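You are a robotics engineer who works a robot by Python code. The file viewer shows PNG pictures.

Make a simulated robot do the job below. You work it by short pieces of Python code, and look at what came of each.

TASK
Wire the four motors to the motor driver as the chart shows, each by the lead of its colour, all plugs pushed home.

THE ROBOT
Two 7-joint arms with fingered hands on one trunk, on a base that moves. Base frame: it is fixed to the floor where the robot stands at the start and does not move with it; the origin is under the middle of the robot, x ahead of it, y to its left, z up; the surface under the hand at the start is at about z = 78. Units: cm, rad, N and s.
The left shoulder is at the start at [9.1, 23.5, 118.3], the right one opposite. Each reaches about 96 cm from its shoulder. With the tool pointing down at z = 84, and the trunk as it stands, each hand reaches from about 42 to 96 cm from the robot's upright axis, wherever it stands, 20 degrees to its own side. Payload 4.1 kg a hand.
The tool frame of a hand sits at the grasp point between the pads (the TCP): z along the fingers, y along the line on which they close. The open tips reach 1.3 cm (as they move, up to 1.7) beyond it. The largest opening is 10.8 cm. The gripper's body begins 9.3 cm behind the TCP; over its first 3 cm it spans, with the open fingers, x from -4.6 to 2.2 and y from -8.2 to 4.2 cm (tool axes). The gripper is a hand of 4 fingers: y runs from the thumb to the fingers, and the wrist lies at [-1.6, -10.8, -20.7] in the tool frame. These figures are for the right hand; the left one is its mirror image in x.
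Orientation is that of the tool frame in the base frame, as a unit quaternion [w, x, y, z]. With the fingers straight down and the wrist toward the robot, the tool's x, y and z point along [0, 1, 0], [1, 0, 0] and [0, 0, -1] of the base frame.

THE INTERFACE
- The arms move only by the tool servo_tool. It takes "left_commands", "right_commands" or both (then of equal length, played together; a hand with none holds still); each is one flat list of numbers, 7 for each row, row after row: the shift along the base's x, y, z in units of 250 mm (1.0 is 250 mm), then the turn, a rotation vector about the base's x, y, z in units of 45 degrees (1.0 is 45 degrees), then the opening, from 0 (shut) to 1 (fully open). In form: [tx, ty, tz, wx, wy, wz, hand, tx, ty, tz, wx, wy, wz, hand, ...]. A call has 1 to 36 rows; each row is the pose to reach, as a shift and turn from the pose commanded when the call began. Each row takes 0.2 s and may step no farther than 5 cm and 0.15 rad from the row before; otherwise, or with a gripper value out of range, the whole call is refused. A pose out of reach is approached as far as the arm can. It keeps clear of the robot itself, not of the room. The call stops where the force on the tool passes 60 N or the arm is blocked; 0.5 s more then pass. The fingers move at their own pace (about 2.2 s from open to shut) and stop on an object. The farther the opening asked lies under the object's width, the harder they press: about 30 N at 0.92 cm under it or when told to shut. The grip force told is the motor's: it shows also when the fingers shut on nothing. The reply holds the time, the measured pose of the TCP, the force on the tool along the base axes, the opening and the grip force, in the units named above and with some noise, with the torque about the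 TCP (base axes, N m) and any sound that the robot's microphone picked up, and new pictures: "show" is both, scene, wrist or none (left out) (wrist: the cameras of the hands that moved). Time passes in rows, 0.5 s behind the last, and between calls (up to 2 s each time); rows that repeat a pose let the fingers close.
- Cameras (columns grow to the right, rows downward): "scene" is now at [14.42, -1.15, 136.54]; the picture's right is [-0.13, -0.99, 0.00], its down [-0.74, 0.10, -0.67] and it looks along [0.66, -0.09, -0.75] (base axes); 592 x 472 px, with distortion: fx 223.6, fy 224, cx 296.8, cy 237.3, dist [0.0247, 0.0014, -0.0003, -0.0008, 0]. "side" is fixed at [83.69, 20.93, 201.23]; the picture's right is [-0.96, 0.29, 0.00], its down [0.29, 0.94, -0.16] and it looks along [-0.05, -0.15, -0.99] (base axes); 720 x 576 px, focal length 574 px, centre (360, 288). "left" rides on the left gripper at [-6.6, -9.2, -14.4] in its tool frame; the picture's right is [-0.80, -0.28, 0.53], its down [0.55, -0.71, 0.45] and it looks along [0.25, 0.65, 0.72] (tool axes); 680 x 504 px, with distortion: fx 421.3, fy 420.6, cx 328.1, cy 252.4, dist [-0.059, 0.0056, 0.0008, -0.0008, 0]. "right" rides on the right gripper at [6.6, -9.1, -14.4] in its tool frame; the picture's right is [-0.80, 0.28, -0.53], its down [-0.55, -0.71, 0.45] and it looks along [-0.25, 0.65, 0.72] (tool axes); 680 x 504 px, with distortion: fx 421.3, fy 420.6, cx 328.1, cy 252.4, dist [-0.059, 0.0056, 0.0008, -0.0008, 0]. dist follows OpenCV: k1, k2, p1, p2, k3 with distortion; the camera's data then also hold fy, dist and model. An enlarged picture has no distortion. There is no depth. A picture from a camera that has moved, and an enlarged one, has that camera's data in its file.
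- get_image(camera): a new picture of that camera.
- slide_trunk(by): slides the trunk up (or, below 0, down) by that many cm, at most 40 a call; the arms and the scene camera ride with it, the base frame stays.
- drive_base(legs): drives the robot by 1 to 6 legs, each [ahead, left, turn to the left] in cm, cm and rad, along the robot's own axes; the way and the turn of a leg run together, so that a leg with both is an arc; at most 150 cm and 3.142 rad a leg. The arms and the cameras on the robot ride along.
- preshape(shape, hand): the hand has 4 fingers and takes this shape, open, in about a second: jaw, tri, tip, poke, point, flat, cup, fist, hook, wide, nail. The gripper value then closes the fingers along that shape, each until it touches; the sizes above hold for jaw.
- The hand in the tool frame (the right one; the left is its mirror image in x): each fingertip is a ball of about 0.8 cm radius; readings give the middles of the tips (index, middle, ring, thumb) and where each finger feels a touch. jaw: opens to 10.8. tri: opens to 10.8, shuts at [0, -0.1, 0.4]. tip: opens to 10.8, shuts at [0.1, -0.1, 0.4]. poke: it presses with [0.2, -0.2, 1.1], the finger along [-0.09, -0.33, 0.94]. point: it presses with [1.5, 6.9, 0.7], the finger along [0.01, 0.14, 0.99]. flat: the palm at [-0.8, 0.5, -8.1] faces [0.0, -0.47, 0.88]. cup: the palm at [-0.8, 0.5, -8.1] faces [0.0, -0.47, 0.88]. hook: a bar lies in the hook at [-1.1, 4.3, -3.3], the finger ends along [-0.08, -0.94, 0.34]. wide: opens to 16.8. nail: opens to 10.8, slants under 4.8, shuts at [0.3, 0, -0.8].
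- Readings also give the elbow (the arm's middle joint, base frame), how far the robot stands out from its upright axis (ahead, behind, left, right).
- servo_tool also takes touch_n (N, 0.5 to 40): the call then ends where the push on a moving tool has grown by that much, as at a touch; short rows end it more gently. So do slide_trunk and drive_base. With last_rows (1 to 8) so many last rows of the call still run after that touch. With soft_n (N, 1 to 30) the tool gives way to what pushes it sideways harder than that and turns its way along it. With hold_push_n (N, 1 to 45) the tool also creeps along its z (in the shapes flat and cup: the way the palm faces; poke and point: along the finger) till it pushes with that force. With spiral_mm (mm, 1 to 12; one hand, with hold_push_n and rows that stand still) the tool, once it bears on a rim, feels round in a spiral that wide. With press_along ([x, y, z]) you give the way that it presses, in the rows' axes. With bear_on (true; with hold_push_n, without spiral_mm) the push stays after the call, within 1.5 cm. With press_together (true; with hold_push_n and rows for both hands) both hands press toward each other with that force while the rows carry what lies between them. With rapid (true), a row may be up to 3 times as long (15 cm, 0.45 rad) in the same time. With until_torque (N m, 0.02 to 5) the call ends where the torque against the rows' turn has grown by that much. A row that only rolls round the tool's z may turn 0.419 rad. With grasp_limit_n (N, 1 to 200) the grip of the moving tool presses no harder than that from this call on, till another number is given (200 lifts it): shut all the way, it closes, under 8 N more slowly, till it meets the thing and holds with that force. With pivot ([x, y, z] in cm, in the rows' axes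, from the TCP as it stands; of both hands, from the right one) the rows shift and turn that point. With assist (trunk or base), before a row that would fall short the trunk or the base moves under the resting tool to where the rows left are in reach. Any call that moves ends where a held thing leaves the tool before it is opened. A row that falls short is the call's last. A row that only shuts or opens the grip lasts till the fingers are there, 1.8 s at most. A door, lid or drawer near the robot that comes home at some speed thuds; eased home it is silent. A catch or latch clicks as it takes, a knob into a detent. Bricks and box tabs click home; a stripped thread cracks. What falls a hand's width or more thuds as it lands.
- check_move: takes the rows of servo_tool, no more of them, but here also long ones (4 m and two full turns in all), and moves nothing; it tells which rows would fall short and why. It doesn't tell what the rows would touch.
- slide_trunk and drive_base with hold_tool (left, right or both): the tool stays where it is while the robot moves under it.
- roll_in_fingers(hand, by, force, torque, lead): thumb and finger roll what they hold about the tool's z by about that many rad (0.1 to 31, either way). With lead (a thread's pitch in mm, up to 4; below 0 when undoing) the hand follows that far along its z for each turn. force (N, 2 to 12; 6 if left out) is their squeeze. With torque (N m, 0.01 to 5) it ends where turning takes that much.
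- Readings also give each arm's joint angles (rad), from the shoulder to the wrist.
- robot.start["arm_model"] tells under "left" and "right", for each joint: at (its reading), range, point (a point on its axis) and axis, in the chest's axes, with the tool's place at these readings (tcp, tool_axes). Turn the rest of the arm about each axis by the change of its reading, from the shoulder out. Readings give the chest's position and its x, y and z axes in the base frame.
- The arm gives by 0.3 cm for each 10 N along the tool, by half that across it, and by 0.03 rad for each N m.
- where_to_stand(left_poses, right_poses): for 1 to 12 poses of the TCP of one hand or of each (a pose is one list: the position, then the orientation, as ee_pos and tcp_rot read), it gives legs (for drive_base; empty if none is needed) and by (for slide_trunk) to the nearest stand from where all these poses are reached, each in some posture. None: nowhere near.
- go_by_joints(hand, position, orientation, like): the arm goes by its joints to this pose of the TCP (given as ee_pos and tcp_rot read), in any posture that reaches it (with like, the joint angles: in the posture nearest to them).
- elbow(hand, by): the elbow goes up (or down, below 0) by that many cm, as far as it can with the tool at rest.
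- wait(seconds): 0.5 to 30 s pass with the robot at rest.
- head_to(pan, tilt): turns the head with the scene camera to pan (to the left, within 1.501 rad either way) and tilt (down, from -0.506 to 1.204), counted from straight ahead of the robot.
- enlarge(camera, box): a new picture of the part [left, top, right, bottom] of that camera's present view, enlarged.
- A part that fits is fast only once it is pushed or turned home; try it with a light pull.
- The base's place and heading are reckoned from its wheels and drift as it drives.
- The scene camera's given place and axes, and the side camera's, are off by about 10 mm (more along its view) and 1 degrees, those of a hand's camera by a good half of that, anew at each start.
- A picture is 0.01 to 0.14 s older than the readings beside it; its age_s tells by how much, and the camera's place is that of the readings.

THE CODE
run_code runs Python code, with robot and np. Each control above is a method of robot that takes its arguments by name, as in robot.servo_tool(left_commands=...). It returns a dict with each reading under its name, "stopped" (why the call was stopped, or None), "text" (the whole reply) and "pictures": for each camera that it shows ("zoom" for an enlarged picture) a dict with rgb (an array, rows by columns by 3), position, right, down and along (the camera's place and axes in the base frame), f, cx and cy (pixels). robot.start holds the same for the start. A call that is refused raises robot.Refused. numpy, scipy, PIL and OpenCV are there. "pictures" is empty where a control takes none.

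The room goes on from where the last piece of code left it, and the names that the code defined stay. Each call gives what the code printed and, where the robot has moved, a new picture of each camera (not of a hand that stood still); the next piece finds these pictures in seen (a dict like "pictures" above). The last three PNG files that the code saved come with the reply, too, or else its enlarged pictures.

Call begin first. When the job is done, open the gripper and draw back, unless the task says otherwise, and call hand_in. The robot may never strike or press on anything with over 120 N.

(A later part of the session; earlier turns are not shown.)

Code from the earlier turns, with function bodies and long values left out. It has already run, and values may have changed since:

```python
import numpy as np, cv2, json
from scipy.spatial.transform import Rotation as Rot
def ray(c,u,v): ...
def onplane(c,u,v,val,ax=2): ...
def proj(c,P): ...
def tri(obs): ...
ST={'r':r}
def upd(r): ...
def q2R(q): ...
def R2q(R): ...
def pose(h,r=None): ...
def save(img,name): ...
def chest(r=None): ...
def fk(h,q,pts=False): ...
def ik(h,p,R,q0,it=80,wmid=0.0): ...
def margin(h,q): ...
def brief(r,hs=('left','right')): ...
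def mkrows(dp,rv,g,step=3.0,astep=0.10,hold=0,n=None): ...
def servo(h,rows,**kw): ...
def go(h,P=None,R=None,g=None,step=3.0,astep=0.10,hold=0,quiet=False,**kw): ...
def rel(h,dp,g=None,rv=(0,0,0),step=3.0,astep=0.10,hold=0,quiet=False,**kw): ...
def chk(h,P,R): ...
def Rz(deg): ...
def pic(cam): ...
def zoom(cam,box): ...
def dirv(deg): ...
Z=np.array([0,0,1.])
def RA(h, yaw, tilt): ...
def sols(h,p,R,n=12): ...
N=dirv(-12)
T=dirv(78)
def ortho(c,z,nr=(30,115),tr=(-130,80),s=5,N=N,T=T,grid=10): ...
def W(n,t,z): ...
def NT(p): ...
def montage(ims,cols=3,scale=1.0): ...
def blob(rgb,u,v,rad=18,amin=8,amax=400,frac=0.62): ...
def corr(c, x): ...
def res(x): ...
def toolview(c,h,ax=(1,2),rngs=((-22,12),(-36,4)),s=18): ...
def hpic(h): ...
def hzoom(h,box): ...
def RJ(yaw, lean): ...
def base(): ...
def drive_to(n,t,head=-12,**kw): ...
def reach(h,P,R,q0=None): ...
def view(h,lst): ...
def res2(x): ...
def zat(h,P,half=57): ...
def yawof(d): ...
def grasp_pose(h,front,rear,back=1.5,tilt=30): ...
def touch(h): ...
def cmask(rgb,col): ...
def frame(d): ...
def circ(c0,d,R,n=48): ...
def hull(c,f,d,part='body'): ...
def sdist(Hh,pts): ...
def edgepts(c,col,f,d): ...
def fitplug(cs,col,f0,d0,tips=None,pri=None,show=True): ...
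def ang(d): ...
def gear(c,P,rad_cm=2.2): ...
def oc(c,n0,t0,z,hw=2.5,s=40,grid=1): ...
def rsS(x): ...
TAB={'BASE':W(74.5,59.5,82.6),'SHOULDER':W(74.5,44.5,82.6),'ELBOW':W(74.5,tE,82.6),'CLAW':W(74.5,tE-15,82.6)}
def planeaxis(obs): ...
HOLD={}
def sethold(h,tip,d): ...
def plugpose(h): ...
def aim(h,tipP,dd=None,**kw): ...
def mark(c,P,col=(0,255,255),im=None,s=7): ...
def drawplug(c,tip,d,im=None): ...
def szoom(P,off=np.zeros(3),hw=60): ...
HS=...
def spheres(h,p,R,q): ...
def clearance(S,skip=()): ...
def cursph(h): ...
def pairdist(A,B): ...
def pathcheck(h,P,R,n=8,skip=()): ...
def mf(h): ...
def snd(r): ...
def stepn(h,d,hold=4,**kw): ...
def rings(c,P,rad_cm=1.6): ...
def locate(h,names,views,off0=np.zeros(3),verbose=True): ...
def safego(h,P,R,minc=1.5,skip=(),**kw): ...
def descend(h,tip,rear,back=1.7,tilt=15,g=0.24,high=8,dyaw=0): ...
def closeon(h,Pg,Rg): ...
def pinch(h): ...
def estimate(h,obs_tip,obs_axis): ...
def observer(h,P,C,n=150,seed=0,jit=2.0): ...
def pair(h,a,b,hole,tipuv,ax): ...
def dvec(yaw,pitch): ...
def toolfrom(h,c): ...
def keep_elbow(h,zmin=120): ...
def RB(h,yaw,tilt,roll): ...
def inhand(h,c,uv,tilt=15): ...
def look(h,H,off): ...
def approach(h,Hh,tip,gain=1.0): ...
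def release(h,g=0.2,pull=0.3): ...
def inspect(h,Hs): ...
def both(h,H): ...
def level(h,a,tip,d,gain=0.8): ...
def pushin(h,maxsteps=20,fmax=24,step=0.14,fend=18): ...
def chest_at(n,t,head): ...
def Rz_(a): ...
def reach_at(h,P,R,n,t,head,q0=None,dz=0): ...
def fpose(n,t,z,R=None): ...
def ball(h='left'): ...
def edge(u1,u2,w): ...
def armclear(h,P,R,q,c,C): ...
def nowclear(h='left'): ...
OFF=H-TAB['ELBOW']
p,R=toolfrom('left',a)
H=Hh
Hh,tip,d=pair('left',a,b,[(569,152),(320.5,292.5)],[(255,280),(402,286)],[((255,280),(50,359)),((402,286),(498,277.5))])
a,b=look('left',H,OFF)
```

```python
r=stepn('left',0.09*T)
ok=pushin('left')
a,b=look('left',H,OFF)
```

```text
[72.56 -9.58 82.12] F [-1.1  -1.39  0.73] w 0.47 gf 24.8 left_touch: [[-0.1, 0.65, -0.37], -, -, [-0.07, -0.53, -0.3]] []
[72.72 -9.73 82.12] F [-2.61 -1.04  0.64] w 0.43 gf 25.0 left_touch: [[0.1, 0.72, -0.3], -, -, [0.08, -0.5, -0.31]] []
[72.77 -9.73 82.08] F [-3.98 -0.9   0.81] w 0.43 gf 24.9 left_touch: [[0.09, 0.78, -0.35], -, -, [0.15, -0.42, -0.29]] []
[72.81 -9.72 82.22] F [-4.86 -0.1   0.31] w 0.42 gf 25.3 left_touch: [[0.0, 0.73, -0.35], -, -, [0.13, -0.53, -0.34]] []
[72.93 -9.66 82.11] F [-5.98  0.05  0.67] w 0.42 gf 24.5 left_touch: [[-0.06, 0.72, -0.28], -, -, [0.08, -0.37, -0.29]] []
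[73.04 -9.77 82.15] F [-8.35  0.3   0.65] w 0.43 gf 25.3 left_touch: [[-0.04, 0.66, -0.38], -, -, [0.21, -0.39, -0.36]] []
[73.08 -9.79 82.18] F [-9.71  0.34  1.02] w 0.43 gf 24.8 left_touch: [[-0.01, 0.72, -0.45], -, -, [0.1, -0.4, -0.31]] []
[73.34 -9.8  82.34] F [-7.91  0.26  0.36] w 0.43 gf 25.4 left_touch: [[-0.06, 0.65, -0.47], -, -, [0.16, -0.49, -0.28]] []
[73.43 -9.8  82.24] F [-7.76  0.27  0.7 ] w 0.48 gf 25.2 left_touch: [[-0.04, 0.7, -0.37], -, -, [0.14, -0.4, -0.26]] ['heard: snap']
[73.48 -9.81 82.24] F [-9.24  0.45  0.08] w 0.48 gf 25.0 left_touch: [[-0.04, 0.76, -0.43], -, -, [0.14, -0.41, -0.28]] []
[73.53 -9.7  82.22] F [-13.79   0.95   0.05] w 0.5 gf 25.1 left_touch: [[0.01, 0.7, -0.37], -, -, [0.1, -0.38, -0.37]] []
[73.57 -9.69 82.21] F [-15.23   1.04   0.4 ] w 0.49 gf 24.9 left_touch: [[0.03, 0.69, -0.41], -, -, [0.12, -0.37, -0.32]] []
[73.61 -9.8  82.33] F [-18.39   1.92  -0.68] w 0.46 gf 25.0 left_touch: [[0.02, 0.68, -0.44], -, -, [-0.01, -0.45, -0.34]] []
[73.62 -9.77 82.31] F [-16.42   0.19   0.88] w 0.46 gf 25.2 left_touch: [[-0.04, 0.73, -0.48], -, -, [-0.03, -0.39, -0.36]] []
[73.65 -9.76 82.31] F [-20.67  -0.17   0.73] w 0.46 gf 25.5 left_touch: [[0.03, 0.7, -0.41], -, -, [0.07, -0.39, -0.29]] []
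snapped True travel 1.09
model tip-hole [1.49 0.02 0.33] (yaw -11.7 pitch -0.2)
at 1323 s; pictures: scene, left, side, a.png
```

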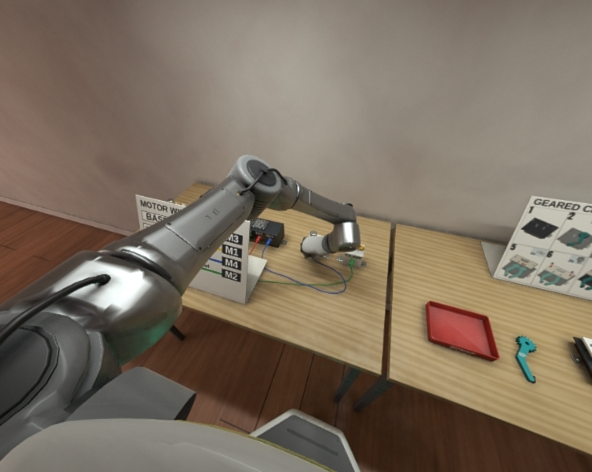

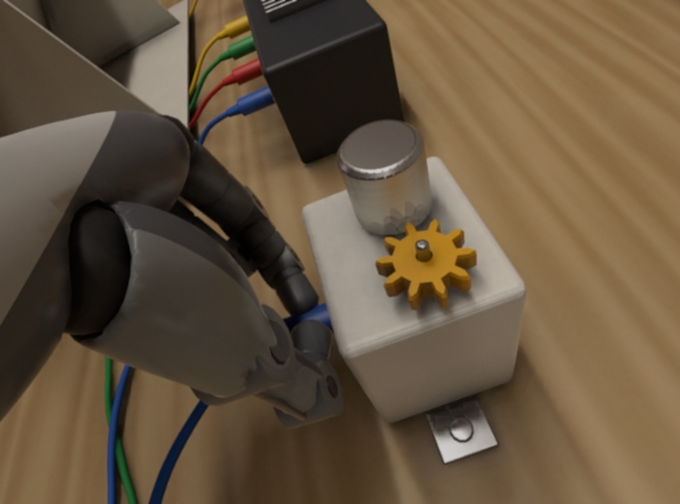

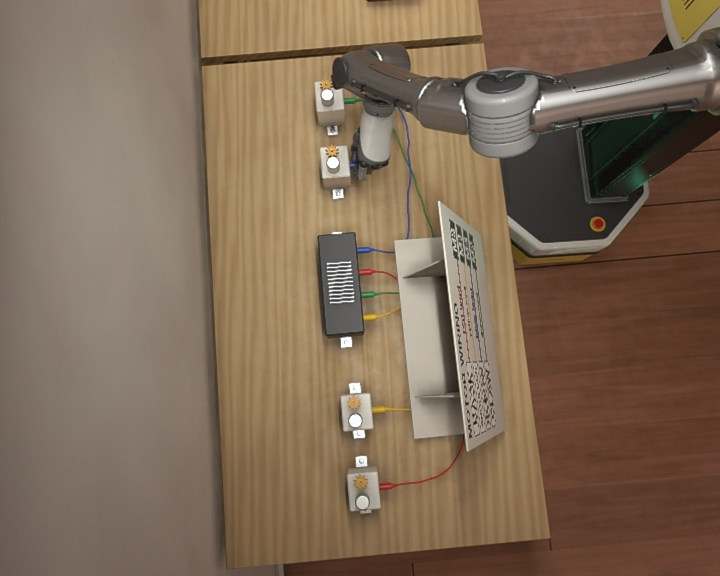

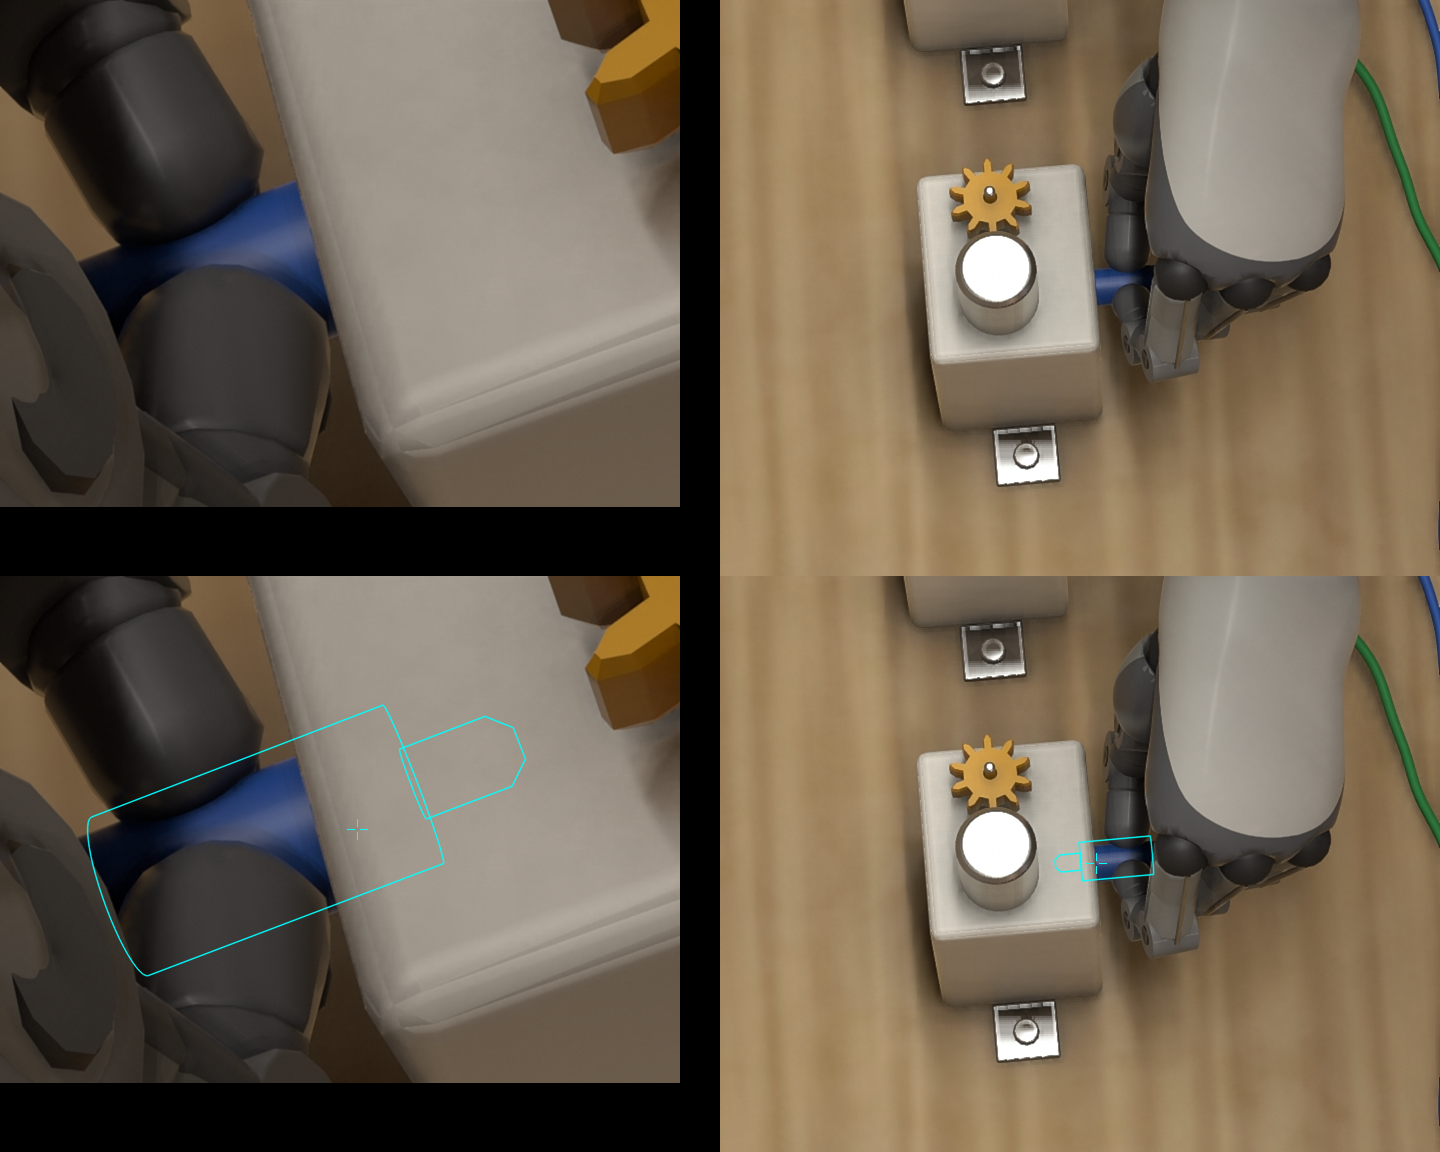

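```python
release('left',g=0.2)
inspect('left',[H,TAB['M4']+OFF]);nowclear()
```

```text
[73.65 -9.77 82.31] F [-16.69   0.31   1.  ] w 0.46 gf 25.5 left_touch: [[-0.04, 0.67, -0.4], -, -, [0.02, -0.38, -0.27]] []
[73.64 -9.76 82.33] F [-10.97  -0.19  -0.97] w 0.41 gf 25.3 left_touch: [[-0.01, 0.68, -0.29], -, -, [0.0, -0.51, -0.28]] []
[73.63 -9.77 82.33] F [-5.62 -0.36  0.06] w 0.41 gf 24.6 left_touch: [[-0.07, 0.72, -0.37], -, -, [-0.02, -0.47, -0.3]] []
[73.62 -9.77 82.33] F [-2.91  0.08 -0.17] w 0.4 gf 24.8 left_touch: [[0.07, 0.75, -0.32], -, -, [0.07, -0.56, -0.26]] []
[73.62 -9.77 82.34] F [-3.    0.32  0.03] w 0.4 gf 24.7 left_touch: [[0.04, 0.75, -0.23], -, -, [-0.05, -0.5, -0.33]] []
[73.59 -9.76 82.26] F [-0.97 -1.4   0.11] w 0.4 gf 11.1 left_touch: [[-0.13, 0.71, -0.29], -, -, [0.03, -0.53, -0.25]] []
[73.59 -9.79 82.29] F [ 3.64 -2.32  0.04] w 0.36 gf 25.3 left_touch: [[0.06, 0.69, -0.15], -, -, [0.08, -0.43, -0.23]] []
[]
chart clearance 12.8 elbow [ 53.32   3.43 130.61] [1.567, 0.531, -1.887, 1.321, -1.838, 1.518, -0.211]
at 1339 s; pictures: scene, left, side, a.png
```

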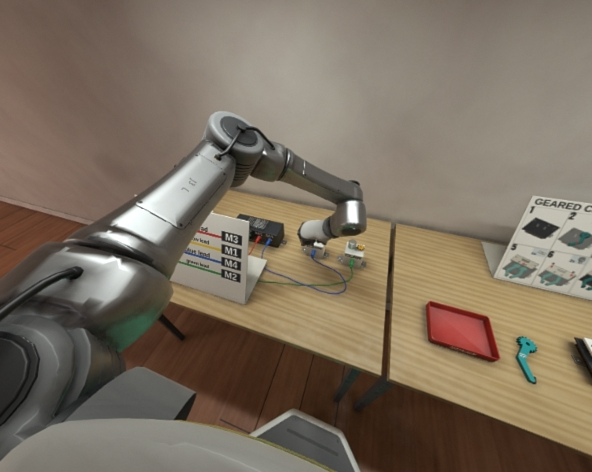

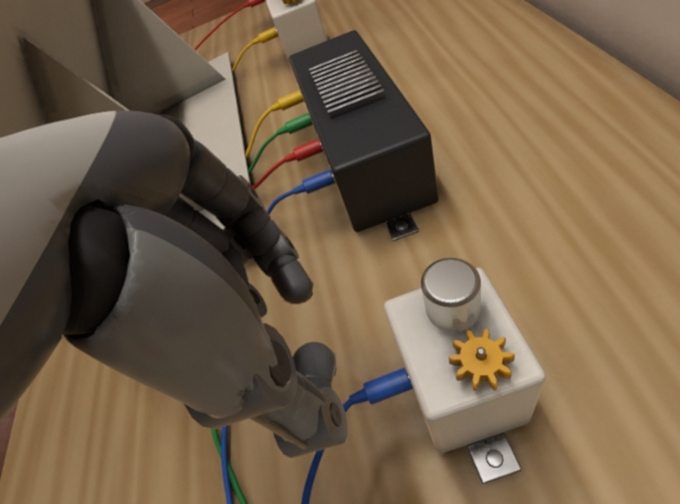

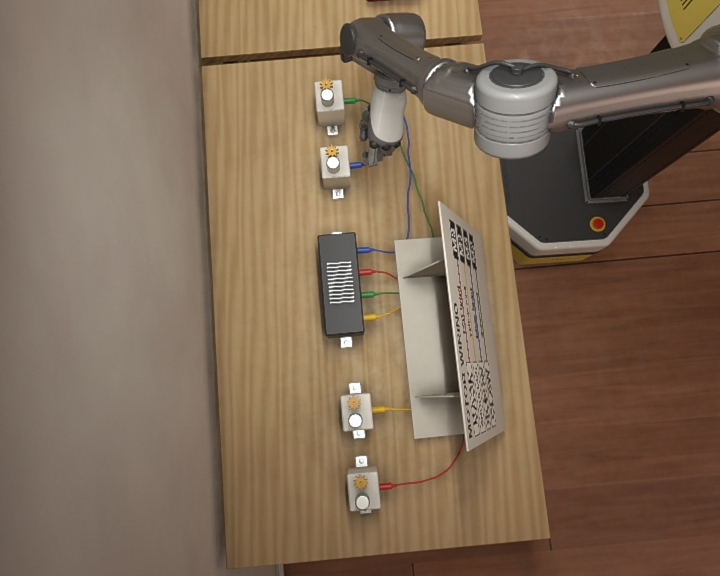

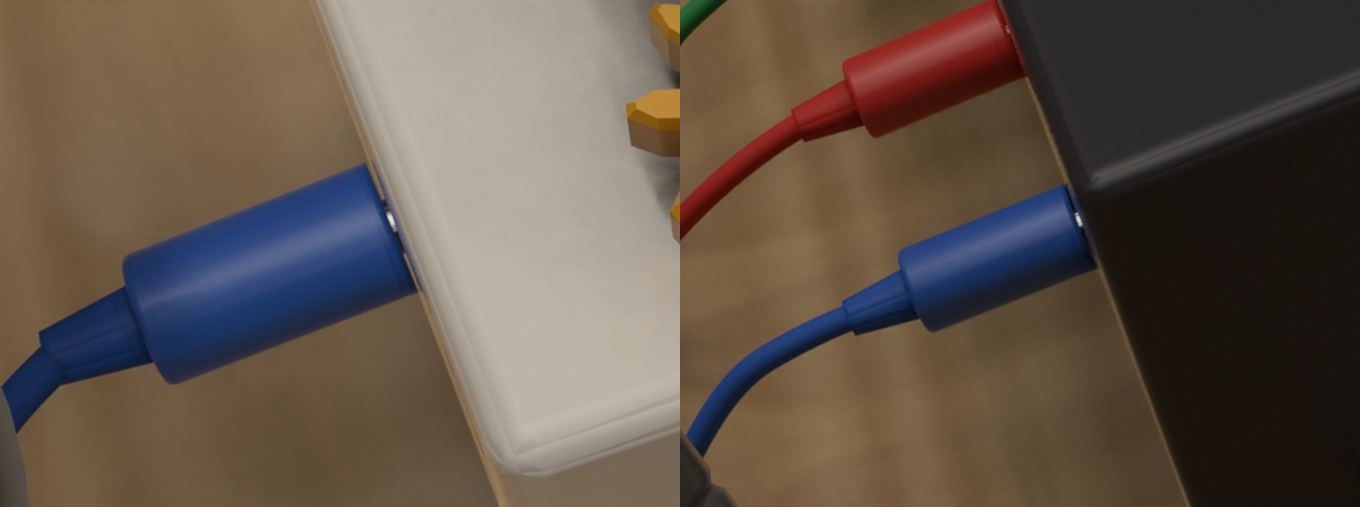

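```python
Rins=pose('left')[1]
Pins=W(73.25,-9.75,82.15)
r=go('left',Pins+4*Z,Rins,g=0.2,step=1,hold=1,touch_n=3,quiet=True)
r=go('left',Pins,Rins,step=0.4,hold=3,touch_n=2.5)
save(zat('left',H-1.5*N,55)['rgb'],'a.png')
```

```text
t 1344.5 stopped=None
 left pos [ 69.56 -24.68  82.1 ] F [ 0.   0.  -0.1] mean [-0.31  0.05 -0.04] w 2.18 gf 0.0 q [ 1.42  0.41 -1.92  1.09 -1.91  1.42 -0.26]
  err 0.12 cm 0.000 rad
at 1345 s; pictures: scene, left, side, a.png
```

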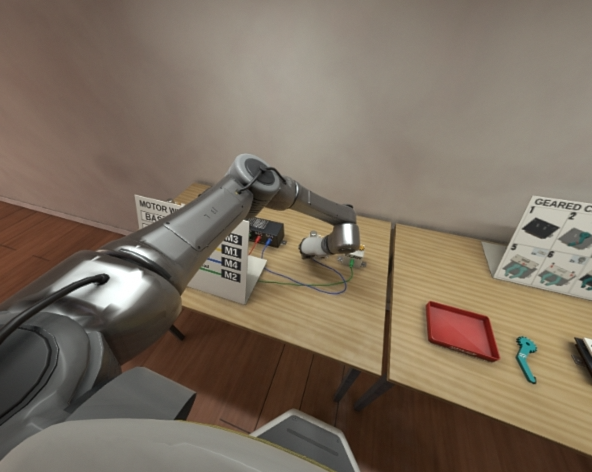

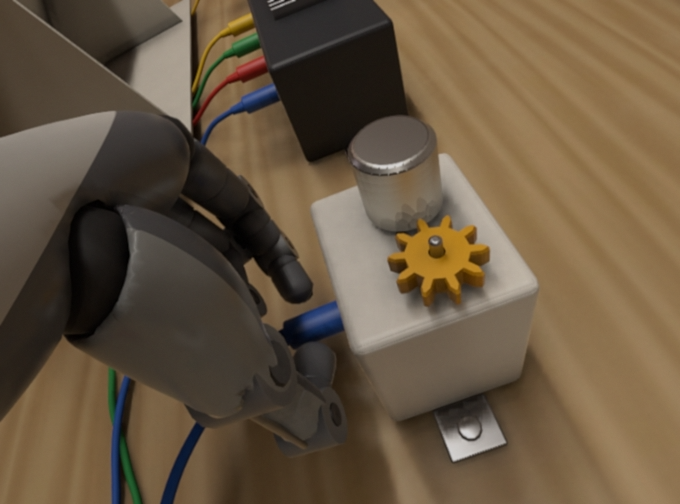

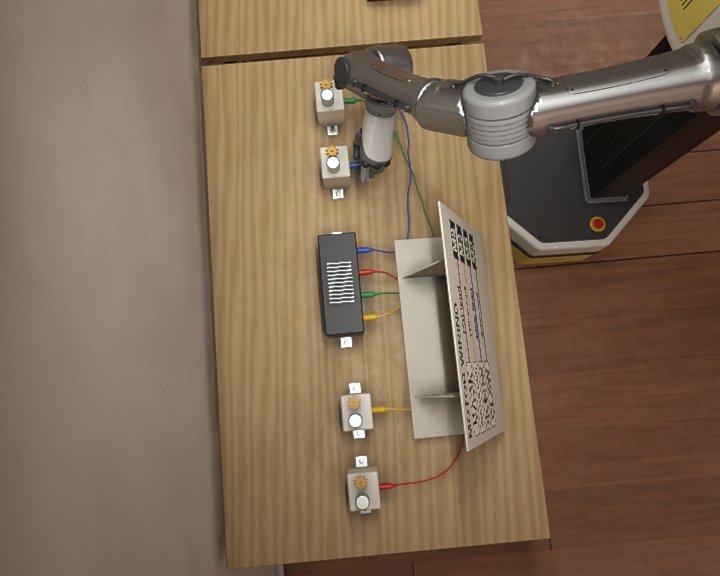

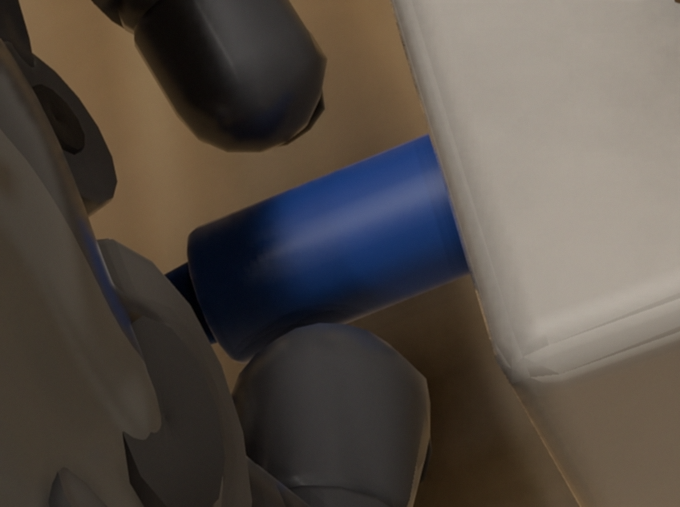

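```python
def repress(h,fpush=19,g=0.2):
    r=rel(h,[0,0,0],g=0.0,hold=8,grasp_limit_n=5,quiet=True);print('closed',mf(h),r[h+'_gripper_width'],touch(h)[-1])
    F=mf(h);lat=np.clip(0.03*F[1:],-0.1,0.1)*(np.abs(F[1:])>0.6)
    r=stepn(h,lat[0]*T+lat[1]*Z,hold=5,grasp_limit_n=25)
    for i in range(14):
        F=mf(h);lat=np.clip(0.03*F[1:],-0.07,0.07)*(np.abs(F[1:])>0.6)
        if F[0]<-fpush: break
        r=stepn(h,0.12*N+lat[0]*T+lat[1]*Z,hold=3)
    for i in range(8):
        F=mf(h);lat=np.clip(0.025*F[1:],-0.06,0.06)*(np.abs(F[1:])>0.7)
        if F[0]>-7.5: break
        r=stepn(h,-0.14*N+lat[0]*T+lat[1]*Z,hold=3)
    r=rel(h,[0,0,0],g=g,hold=4,quiet=True)
    r=rel(h,4*Z-0.8*N,step=0.7,touch_n=4,quiet=True)
    if not r['stopped']: r=rel(h,5*Z,step=2,quiet=True)
repress('left')
inspect('left',[H,TAB['M4']+OFF]);nowclear()
```

```text
closed [ 0.22  0.22 -0.01] 0.74 left_touch: [[-0.15, 0.59, -0.59], -, -, [0.09, -0.55, -0.42]]
[73.14 -9.69 82.13] F [-0.28  0.12  0.38] w 0.55 gf 11.5 left_touch: [[-0.09, 0.64, -0.42], -, -, [-0.03, -0.54, -0.43]] []
[73.14 -9.66 82.15] F [-2.19  0.27  0.19] w 0.52 gf 20.2 left_touch: [[-0.54, 0.58, -0.48], -, -, [-0.08, -0.51, -0.25]] []
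[73.21 -9.68 82.14] F [-5.5  -0.09  0.09] w 0.43 gf 25.0 left_touch: [[-0.09, 0.59, -0.41], -, -, [-0.11, -0.51, -0.2]] []
[73.22 -9.69 82.14] F [-8.37 -0.5  -0.07] w 0.47 gf 25.2 left_touch: [[-0.12, 0.62, -0.4], -, -, [-0.08, -0.46, -0.18]] []
[73.23 -9.7  82.13] F [-11.48   0.26  -0.1 ] w 0.44 gf 25.0 left_touch: [[-0.11, 0.63, -0.4], -, -, [-0.02, -0.56, -0.15]] []
[73.29 -9.6  82.16] F [-13.77   0.8    0.25] w 0.45 gf 25.0 left_touch: [[-0.25, 0.62, -0.35], -, -, [-0.08, -0.53, -0.22]] []
[73.32 -9.6  82.16] F [-16.41   0.4    0.64] w 0.44 gf 24.9 left_touch: [[-0.31, 0.61, -0.47], -, -, [0.03, -0.48, -0.25]] []
[73.5  -9.72 82.09] F [-16.26   0.45   0.51] w 0.48 gf 25.2 left_touch: [[-0.05, 0.58, -0.42], -, -, [-0.05, -0.53, -0.29]] []
[73.51 -9.72 82.08] F [-18.74   0.34   0.66] w 0.49 gf 24.9 left_touch: [[0.04, 0.62, -0.41], -, -, [0.02, -0.54, -0.34]] []
[73.54 -9.71 82.08] F [-20.64  -0.1    0.92] w 0.52 gf 25.3 left_touch: [[0.06, 0.59, -0.35], -, -, [-0.04, -0.63, -0.26]] []
[73.54 -9.71 82.09] F [-19.57  -0.03   0.14] w 0.53 gf 24.6 left_touch: [[-0.03, 0.54, -0.41], -, -, [-0.07, -0.58, -0.31]] []
[73.54 -9.72 82.1 ] F [-14.75   1.08   0.13] w 0.52 gf 24.9 left_touch: [[-0.02, 0.62, -0.43], -, -, [-0.13, -0.59, -0.33]] []
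[73.53 -9.72 82.09] F [-11.01  -0.4    0.15] w 0.53 gf 25.2 left_touch: [[0.05, 0.6, -0.46], -, -, [-0.14, -0.64, -0.27]] []
[73.53 -9.72 82.09] F [-8.56 -0.61  0.11] w 0.52 gf 24.8 left_touch: [[-0.03, 0.58, -0.45], -, -, [-0.08, -0.61, -0.25]] []
[73.52 -9.7  82.1 ] F [-5.33 -1.99 -0.22] w 0.52 gf 25.3 left_touch: [[0.05, 0.56, -0.42], -, -, [-0.06, -0.63, -0.3]] []
chart clearance 12.6 elbow [ 53.29   3.56 130.68] [1.566, 0.534, -1.883, 1.326, -1.841, 1.52, -0.211]
at 1374 s; pictures: scene, left, side, a.png
```

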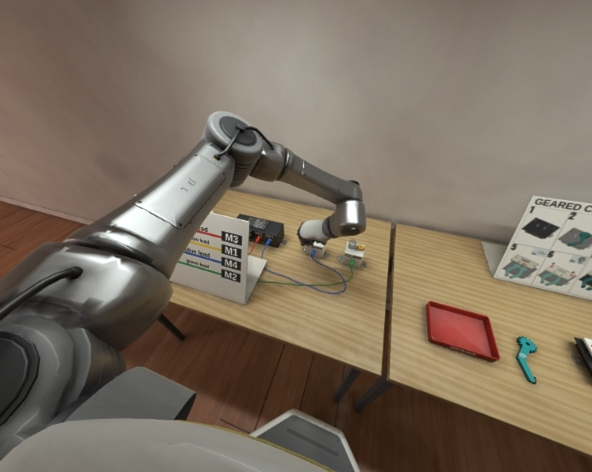

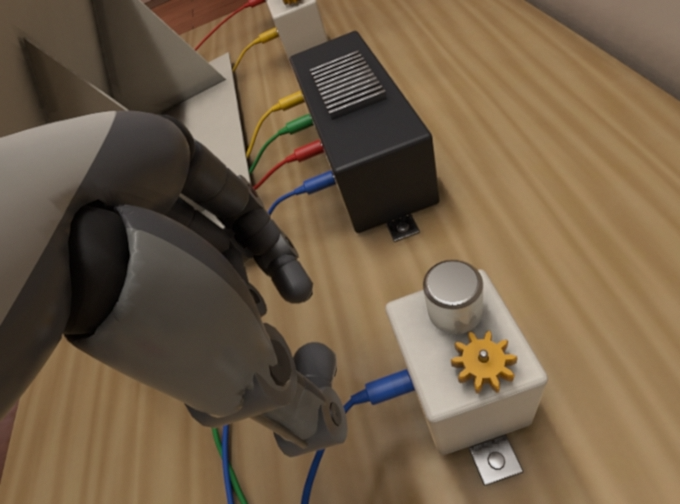

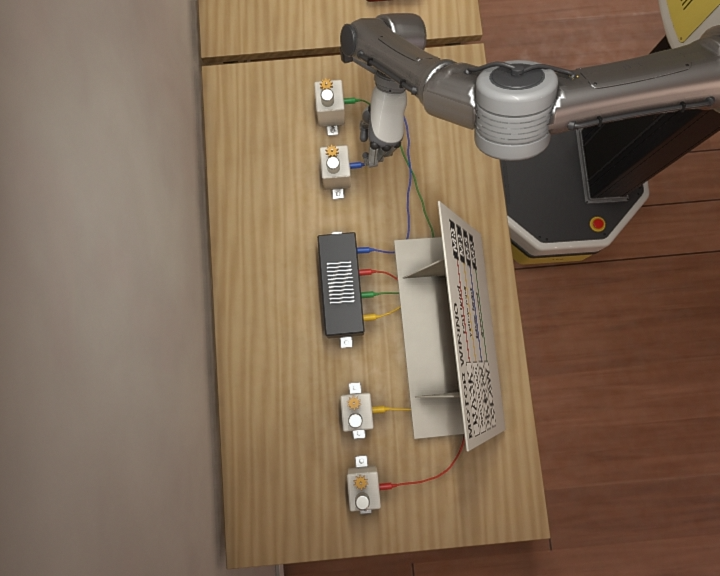

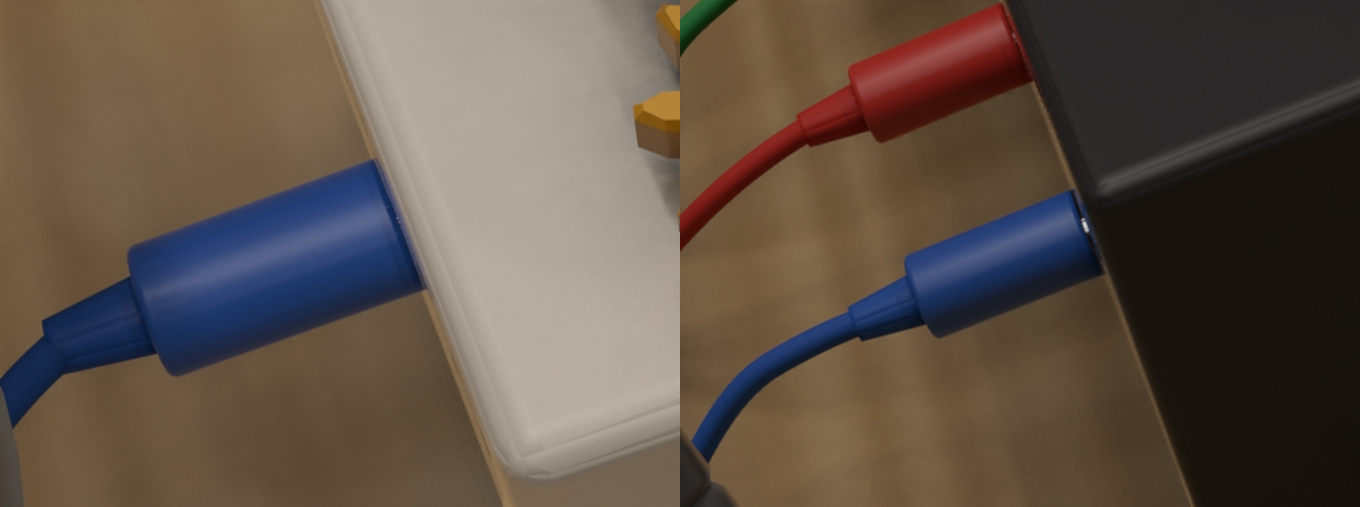

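```python
def gaps(h,names,off,half=None):
    ims=[]
    for k in names:
        c=hpic(h);P=TAB[k]+off;dist=np.linalg.norm(P-c['position'])
        z=zat(h,P-0.4*N,42);sc=z['f']/dist;u=proj(z,P-0.4*N)
        w=int(1.6*sc);x0=int(np.clip(u[0]-w,0,680-2*w));y0=int(np.clip(u[1]-w,0,507-2*w)) if 2*w<507 else 0
        im=z['rgb'][max(y0,0):y0+2*w,max(x0,0):x0+2*w];im=cv2.resize(im,(480,480),interpolation=cv2.INTER_CUBIC).copy()
        cv2.putText(im,'%s d=%.0f'%(k,dist),(8,24),0,0.7,(0,255,255),2);ims.append(im)
    return ims
print(NT(hpic('left')['position']))
save(montage(gaps('left',['ELBOW','M4','M3','M2','M1','SHOULDER'],OFF),3),'a.png')
```

```text
[ 74.49 -18.71 106.41]
at 1374 s; pictures: a.png
```

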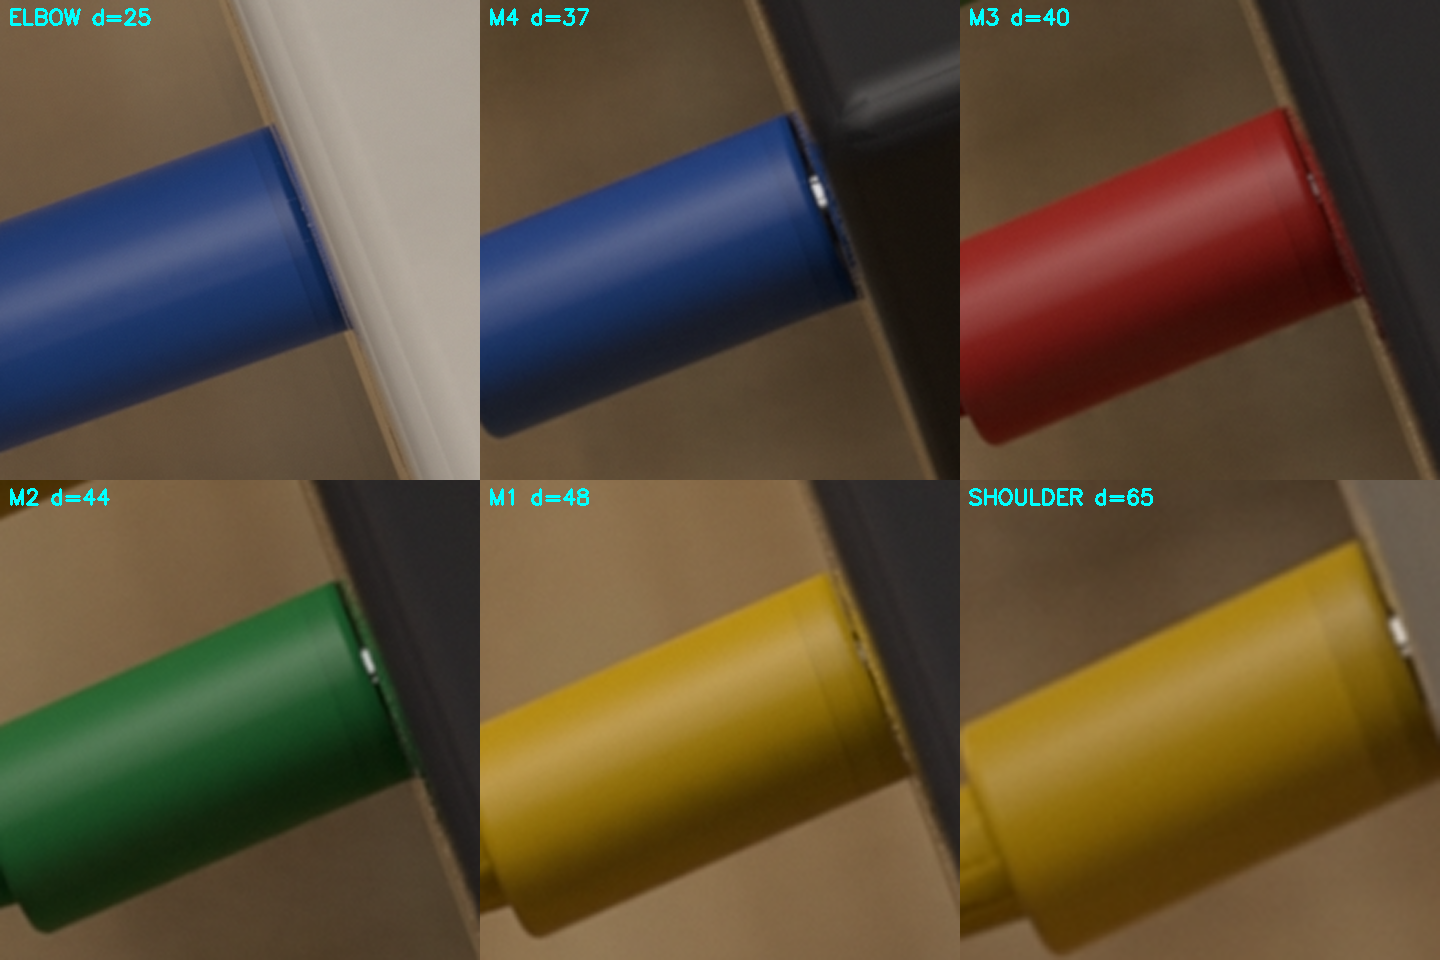

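```python
print(np.round(HS,1))
from scipy.spatial import cKDTree
def chartpts(off,front=47.6,tilt=4.0,t0=9.2,t1=51.0):
    a=np.radians(tilt);pts=[]
    def add(x,z,t): pts.append(W(front+x*np.cos(a)-z*np.sin(a),t,78+x*np.sin(a)+z*np.cos(a))+off)
    for t in np.linspace(t0,t1,43):
        for s in np.linspace(0,1,31): add(15.0*s,26.7*s,t)
        for x in np.linspace(0,18.8,20): add(x,0.3,t)
    for t in (t0+8.4,t1-8.4):
        for s in np.linspace(0,1,25):
            for u in np.linspace(0,1,15): add(18*(1-s)*u+10.5*s,19*s,t)
    return np.array(pts)
CP=cKDTree(chartpts(OFF*np.array([1,1,0])))
def fine(h,P,R,q,c,C):
    S=HS.copy()
    if h=='left': S[:,0]*=-1
    S[:,:3]=P+S[:,:3]@R.T
    J=c+fk(h,q,True)[2]@C.T
    A=np.vstack([np.array([np.r_[a_+(b_-a_)*f,r_] for f in np.linspace(0,1,14)]) for a_,b_,r_ in((J[3],J[5],5.5),(J[1],J[3],6.5))])
    dh=CP.query(S[:,:3])[0]-S[:,3];da=CP.query(A[:,:3])[0]-A[:,3]
    return 'hand %.1f (sphere %d) arm %.1f elbow %s margin %.2f'%(dh.min(),dh.argmin(),da.min(),NT(J[3]),margin(h,q).min())
def seatpose(h,H,tilt,roll,back=1.85):
    R=RB(h,-12,tilt,roll);return H-back*N+0.05*Z-R@np.array([0.1 if h=='right' else -0.1,0.05,-0.5]),R
for h_,k,roll,st in [('left','M4',0,(7,-8,-14)),('left','M2',8,(7,0,-14)),('right','SHOULDER',0,(7,58,-12)),('right','BASE',0,(7,66,-12))]:
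    for tl in (15,10):
        P,R=seatpose(h_,TAB[k]+OFF,tl,roll);c,C=chest_at(*st)
        qs=np.array([1.45,0.5,-1.95,1.2,-1.9,1.4,-0.2]);q,e=ik(h_,C.T@(P-c),C.T@R,qs,wmid=0.0)
        print(k,tl,'e %.3f'%e,fine(h_,P,R,q,c,C))
```

```text
[[  0.    2.   -0.5   1.4]
 [  0.   -2.   -0.5   1.4]
 [  0.   -4.5  -2.    1.5]
 [  0.    4.   -3.    1.5]
 [ -2.    2.5  -4.5   2.3]
 [ -1.3   0.   -7.5   4.3]
 [ -1.5  -4.  -11.    4. ]
 [ -1.6  -7.5 -14.5   4.2]
 [ -1.6 -10.8 -20.7   5.5]
 [ -1.6 -12.5 -23.5   5. ]
 [  6.6  -9.1 -14.4   2.8]]
M4 15 e 0.000 hand 4.9 (sphere 4) arm -1.4 elbow [ 54.66  19.36 124.6 ] margin 0.61
M4 10 e 0.000 hand 5.2 (sphere 4) arm -0.7 elbow [ 54.63  19.24 124.27] margin 0.61
M2 15 e 0.000 hand -0.6 (sphere 9) arm -2.2 elbow [ 54.02  31.78 125.53] margin 0.64
M2 10 e 0.000 hand 1.4 (sphere 9) arm -0.9 elbow [ 54.    31.7  125.17] margin 0.66
SHOULDER 15 e 0.000 hand 2.2 (sphere 8) arm -2.9 elbow [ 54.06  31.75 124.07] margin 0.62
SHOULDER 10 e 0.000 hand 3.2 (sphere 8) arm -1.6 elbow [ 54.03  31.93 123.73] margin 0.60
BASE 15 e 0.000 hand 7.1 (sphere 4) arm 4.8 elbow [ 53.83  45.41 122.56] margin 0.56
BASE 10 e 0.000 hand 7.3 (sphere 4) arm 4.9 elbow [ 53.75  45.67 122.21] margin 0.54
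at 1374 s; pictures: none, as the robot has not moved
```

```python
for h_,k,roll,sts in [('left','M4',0,[(12,-5,-40),(12,-15,-40),(12,-5,-50),(12,5,-50)]),('left','M2',8,[(12,5,-40),(12,-5,-40),(12,5,-50),(12,15,-50),(14,5,-55)]),('right','SHOULDER',0,[(12,60,16),(12,50,16),(12,55,26),(12,65,26)])]:
    for st in sts:
        for tl in (12,8):
            P,R=seatpose(h_,TAB[k]+OFF,tl,roll);c,C=chest_at(*st)
            qs=np.array([1.45,1.0,-1.95,1.7,-1.8,1.5,0.1]);q,e=ik(h_,C.T@(P-c),C.T@R,qs,wmid=0.0)
            print(k,st,tl,'e %.3f'%e,fine(h_,P,R,q,c,C))
```

```text
M4 (12, -5, -40) 12 e 0.000 hand 5.1 (sphere 4) arm 2.3 elbow [ 68.54  19.38 127.61] margin 0.55
M4 (12, -5, -40) 8 e 0.000 hand 5.4 (sphere 4) arm 3.2 elbow [ 68.47  19.76 127.68] margin 0.56
M4 (12, -15, -40) 12 e 0.000 hand 5.1 (sphere 4) arm 2.3 elbow [ 66.28  16.74 129.63] margin 0.48
M4 (12, -15, -40) 8 e 0.000 hand 5.4 (sphere 4) arm 3.2 elbow [ 66.17  16.99 129.71] margin 0.49
M4 (12, -5, -50) 12 e 0.000 hand 5.1 (sphere 4) arm 3.1 elbow [ 70.89  17.18 129.07] margin 0.50
M4 (12, -5, -50) 8 e 0.000 hand 5.4 (sphere 4) arm 4.0 elbow [ 70.76  17.68 129.22] margin 0.51
M4 (12, 5, -50) 12 e 0.000 hand 5.1 (sphere 4) arm 2.9 elbow [ 71.87  19.6  127.01] margin 0.57
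M4 (12, 5, -50) 8 e 0.000 hand 5.4 (sphere 4) arm 3.8 elbow [ 71.85  20.14 127.11] margin 0.59
M2 (12, 5, -40) 12 e 0.000 hand 0.6 (sphere 9) arm 0.6 elbow [ 67.84  32.34 128.5 ] margin 0.58
M2 (12, 5, -40) 8 e 0.000 hand 2.2 (sphere 9) arm 1.9 elbow [ 67.73  32.72 128.55] margin 0.59
M2 (12, -5, -40) 12 e 0.000 hand 0.6 (sphere 9) arm 0.4 elbow [ 64.94  29.52 130.63] margin 0.51
M2 (12, -5, -40) 8 e 0.000 hand 2.2 (sphere 9) arm 1.6 elbow [ 64.82  29.73 130.69] margin 0.52
M2 (12, 5, -50) 12 e 0.000 hand 0.6 (sphere 9) arm 0.8 elbow [ 70.05  30.09 130.15] margin 0.52
M2 (12, 5, -50) 8 e 0.000 hand 2.2 (sphere 9) arm 2.0 elbow [ 69.89  30.56 130.29] margin 0.53
M2 (12, 15, -50) 12 e 0.000 hand 0.6 (sphere 9) arm 0.9 elbow [ 71.7   32.48 127.95] margin 0.60
M2 (12, 15, -50) 8 e 0.000 hand 2.2 (sphere 9) arm 2.2 elbow [ 71.63  33.07 128.04] margin 0.61
M2 (14, 5, -55) 12 e 0.000 hand 0.6 (sphere 9) arm 1.0 elbow [ 72.98  28.49 130.79] margin 0.48
M2 (14, 5, -55) 8 e 0.000 hand 2.2 (sphere 9) arm 2.2 elbow [ 72.77  29.08 131.07] margin 0.50
SHOULDER (12, 60, 16) 12 e 0.000 hand 2.8 (sphere 8) arm 0.8 elbow [ 67.87  32.92 128.41] margin 0.52
SHOULDER (12, 60, 16) 8 e 0.000 hand 3.7 (sphere 8) arm 1.9 elbow [ 67.77  32.58 128.49] margin 0.53
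SHOULDER (12, 50, 16) 12 e 0.000 hand 2.8 (sphere 8) arm 0.9 elbow [ 69.18  30.64 126.4 ] margin 0.57
SHOULDER (12, 50, 16) 8 e 0.000 hand 3.7 (sphere 8) arm 2.1 elbow [ 69.15  30.24 126.45] margin 0.57
SHOULDER (12, 55, 26) 12 e 0.000 hand 2.8 (sphere 8) arm 1.3 elbow [ 71.06  33.9  128.86] margin 0.50
SHOULDER (12, 55, 26) 8 e 0.000 hand 3.7 (sphere 8) arm 2.5 elbow [ 70.94  33.39 129.01] margin 0.52
SHOULDER (12, 65, 26) 12 e 0.000 hand 2.8 (sphere 8) arm 1.1 elbow [ 68.72  36.81 130.98] margin 0.43
SHOULDER (12, 65, 26) 8 e 0.000 hand 3.7 (sphere 8) arm 2.2 elbow [ 68.55  36.46 131.16] margin 0.44
at 1374 s; pictures: none, as the robot has not moved
```

```python
def fineval(h,P,R,q):
    c,C=chest();S=HS.copy()
    if h=='left': S[:,0]*=-1
    S[:,:3]=P+S[:,:3]@R.T
    J=c+fk(h,q,True)[2]@C.T
    A=np.vstack([np.array([np.r_[a_+(b_-a_)*f,r_] for f in np.linspace(0,1,14)]) for a_,b_,r_ in((J[3],J[5],5.5),(J[1],J[3],6.5))])
    return (CP.query(S[:,:3])[0]-S[:,3]).min(),(CP.query(A[:,:3])[0]-A[:,3]).min()
def finego(h,P,R=None,minc=1.0,**kw):
    p0,R0_=pose(h);R=R0_ if R is None else R;rv=Rot.from_matrix(R@R0_.T).as_rotvec();q=np.array(ST['r'][h+'_joint angles']);c,Cm=chest();m=[99,99]
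    for f in np.linspace(0,1,9)[1:]:
        p=p0+(P-p0)*f;Rr=Rot.from_rotvec(rv*f).as_matrix()@R0_;q,e=ik(h,Cm.T@(p-c),Cm.T@Rr,q,it=30)
        if e>0.01: raise RuntimeError('reach %.2f'%e)
        m=np.minimum(m,fineval(h,p,Rr,q))
    if min(m)<minc: raise RuntimeError('chart %s'%m)
    r=go(h,P,R,**kw);print('path',np.round(m,1),'now',np.round(fineval(h,*pose(h),np.array(ST['r'][h+'_joint angles'])),1),'elbow',NT(np.array(ST['r'][h+'_elbow'])))
    if r['stopped']: raise RuntimeError('stopped')
    return r
R8=RB('left',-12,9,0)
r=finego('left',W(72,-10,104),R8,step=2,quiet=True)
r=drive_to(11.5,-6,-45,hold_tool='left');nowclear()
P4,R4=seatpose('left',TAB['M4']+OFF,9,0)
r=finego('left',P4+18*Z-0.8*N,R4,step=1.5,hold=3,quiet=True)
r=finego('left',P4+8*Z-1.0*N,R4,step=1.0,hold=4,touch_n=3,quiet=True)
a=zat('left',TAB['M4']+OFF-1.3*N,75);save(mark(a,TAB['M4']+OFF),'a.png')
```

```text
path [14.2 16.9] now [14.5 24.1] elbow [ 52.26   5.82 138.25]
base [10.96 -5.92  0.  ] -44.00315866604723 None
chart clearance 13.3 elbow [ 68.57   9.33 139.41] [1.689, 0.983, -1.847, 1.717, -1.494, 1.745, 0.023]
path [ 4.5 12.7] now [ 4.4 12.5] elbow [ 64.84  25.29 139.3 ]
path [4.  5.7] now [4.7 5.4] elbow [ 67.26  22.06 134.06]
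at 1393 s; pictures: scene, right, left, side, a.png
```

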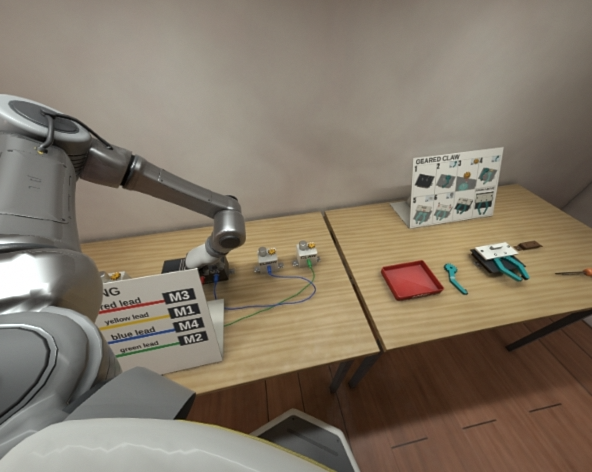

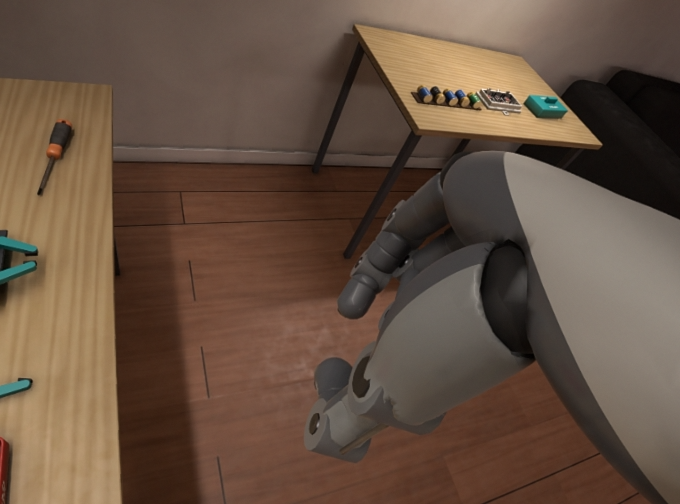

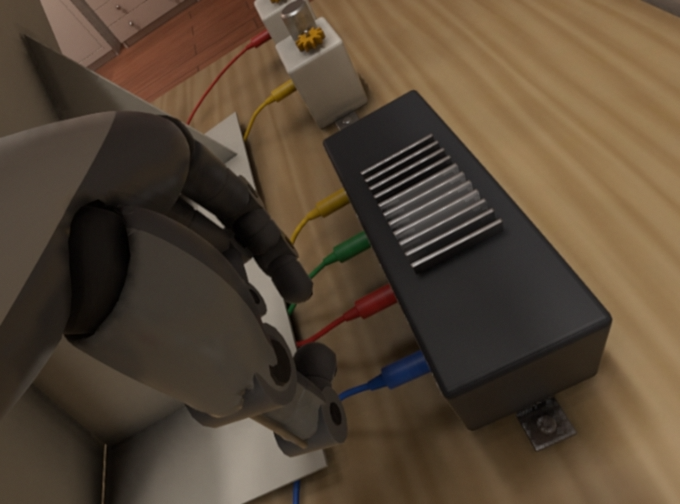

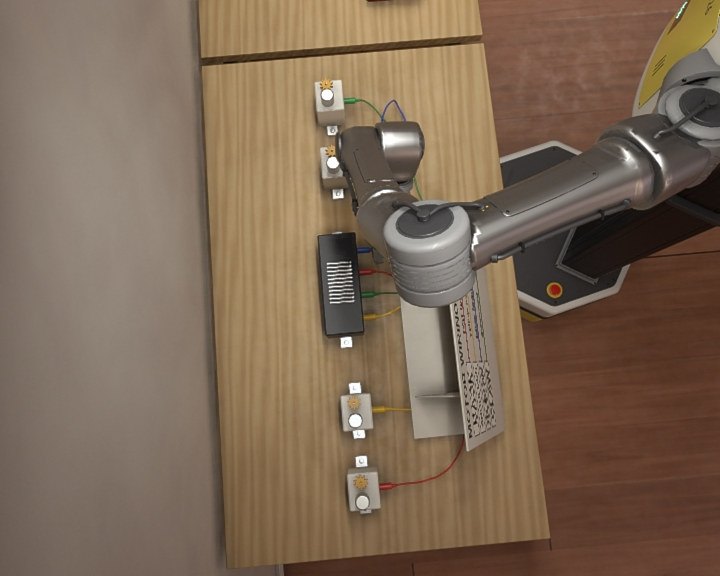

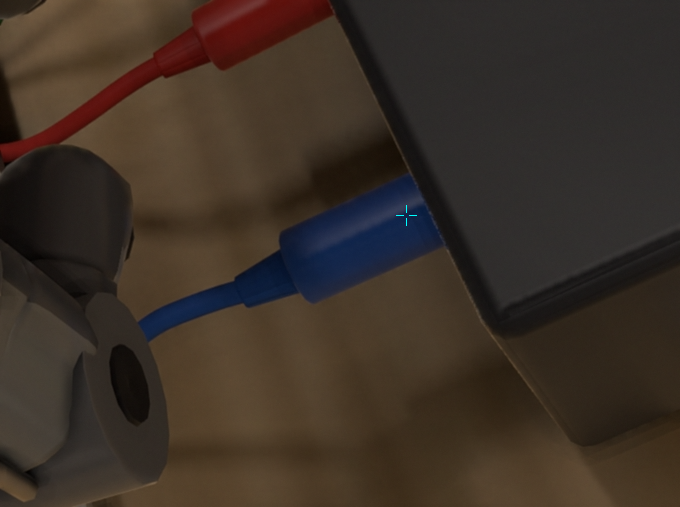

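```python
a1=a;rear=onplane(a,297,267,82.55);H4=rear+2.6*N;print(NT(H4),NT(H4-TAB['M4']))
OFF=H4-TAB['M4'];CP=cKDTree(chartpts(OFF*np.array([1,1,0])))
P4,R4=seatpose('left',H4,9,0,back=1.9)
r=finego('left',P4+3*Z-0.3*N,R4,step=0.8,hold=4,touch_n=3,quiet=True,g=0.19)
a=zat('left',H4-1.5*N,65);save(montage([a['rgb'],drawplug(a,H4+0.88*N,N)],2),'a.png')
```

```text
[75.48  9.12 82.55] [ 0.98 -2.23 -0.05]
path [4.5 3.7] now [5.4 3.3] elbow [ 67.92  20.26 130.55]
at 1397 s; pictures: scene, left, side, a.png
```

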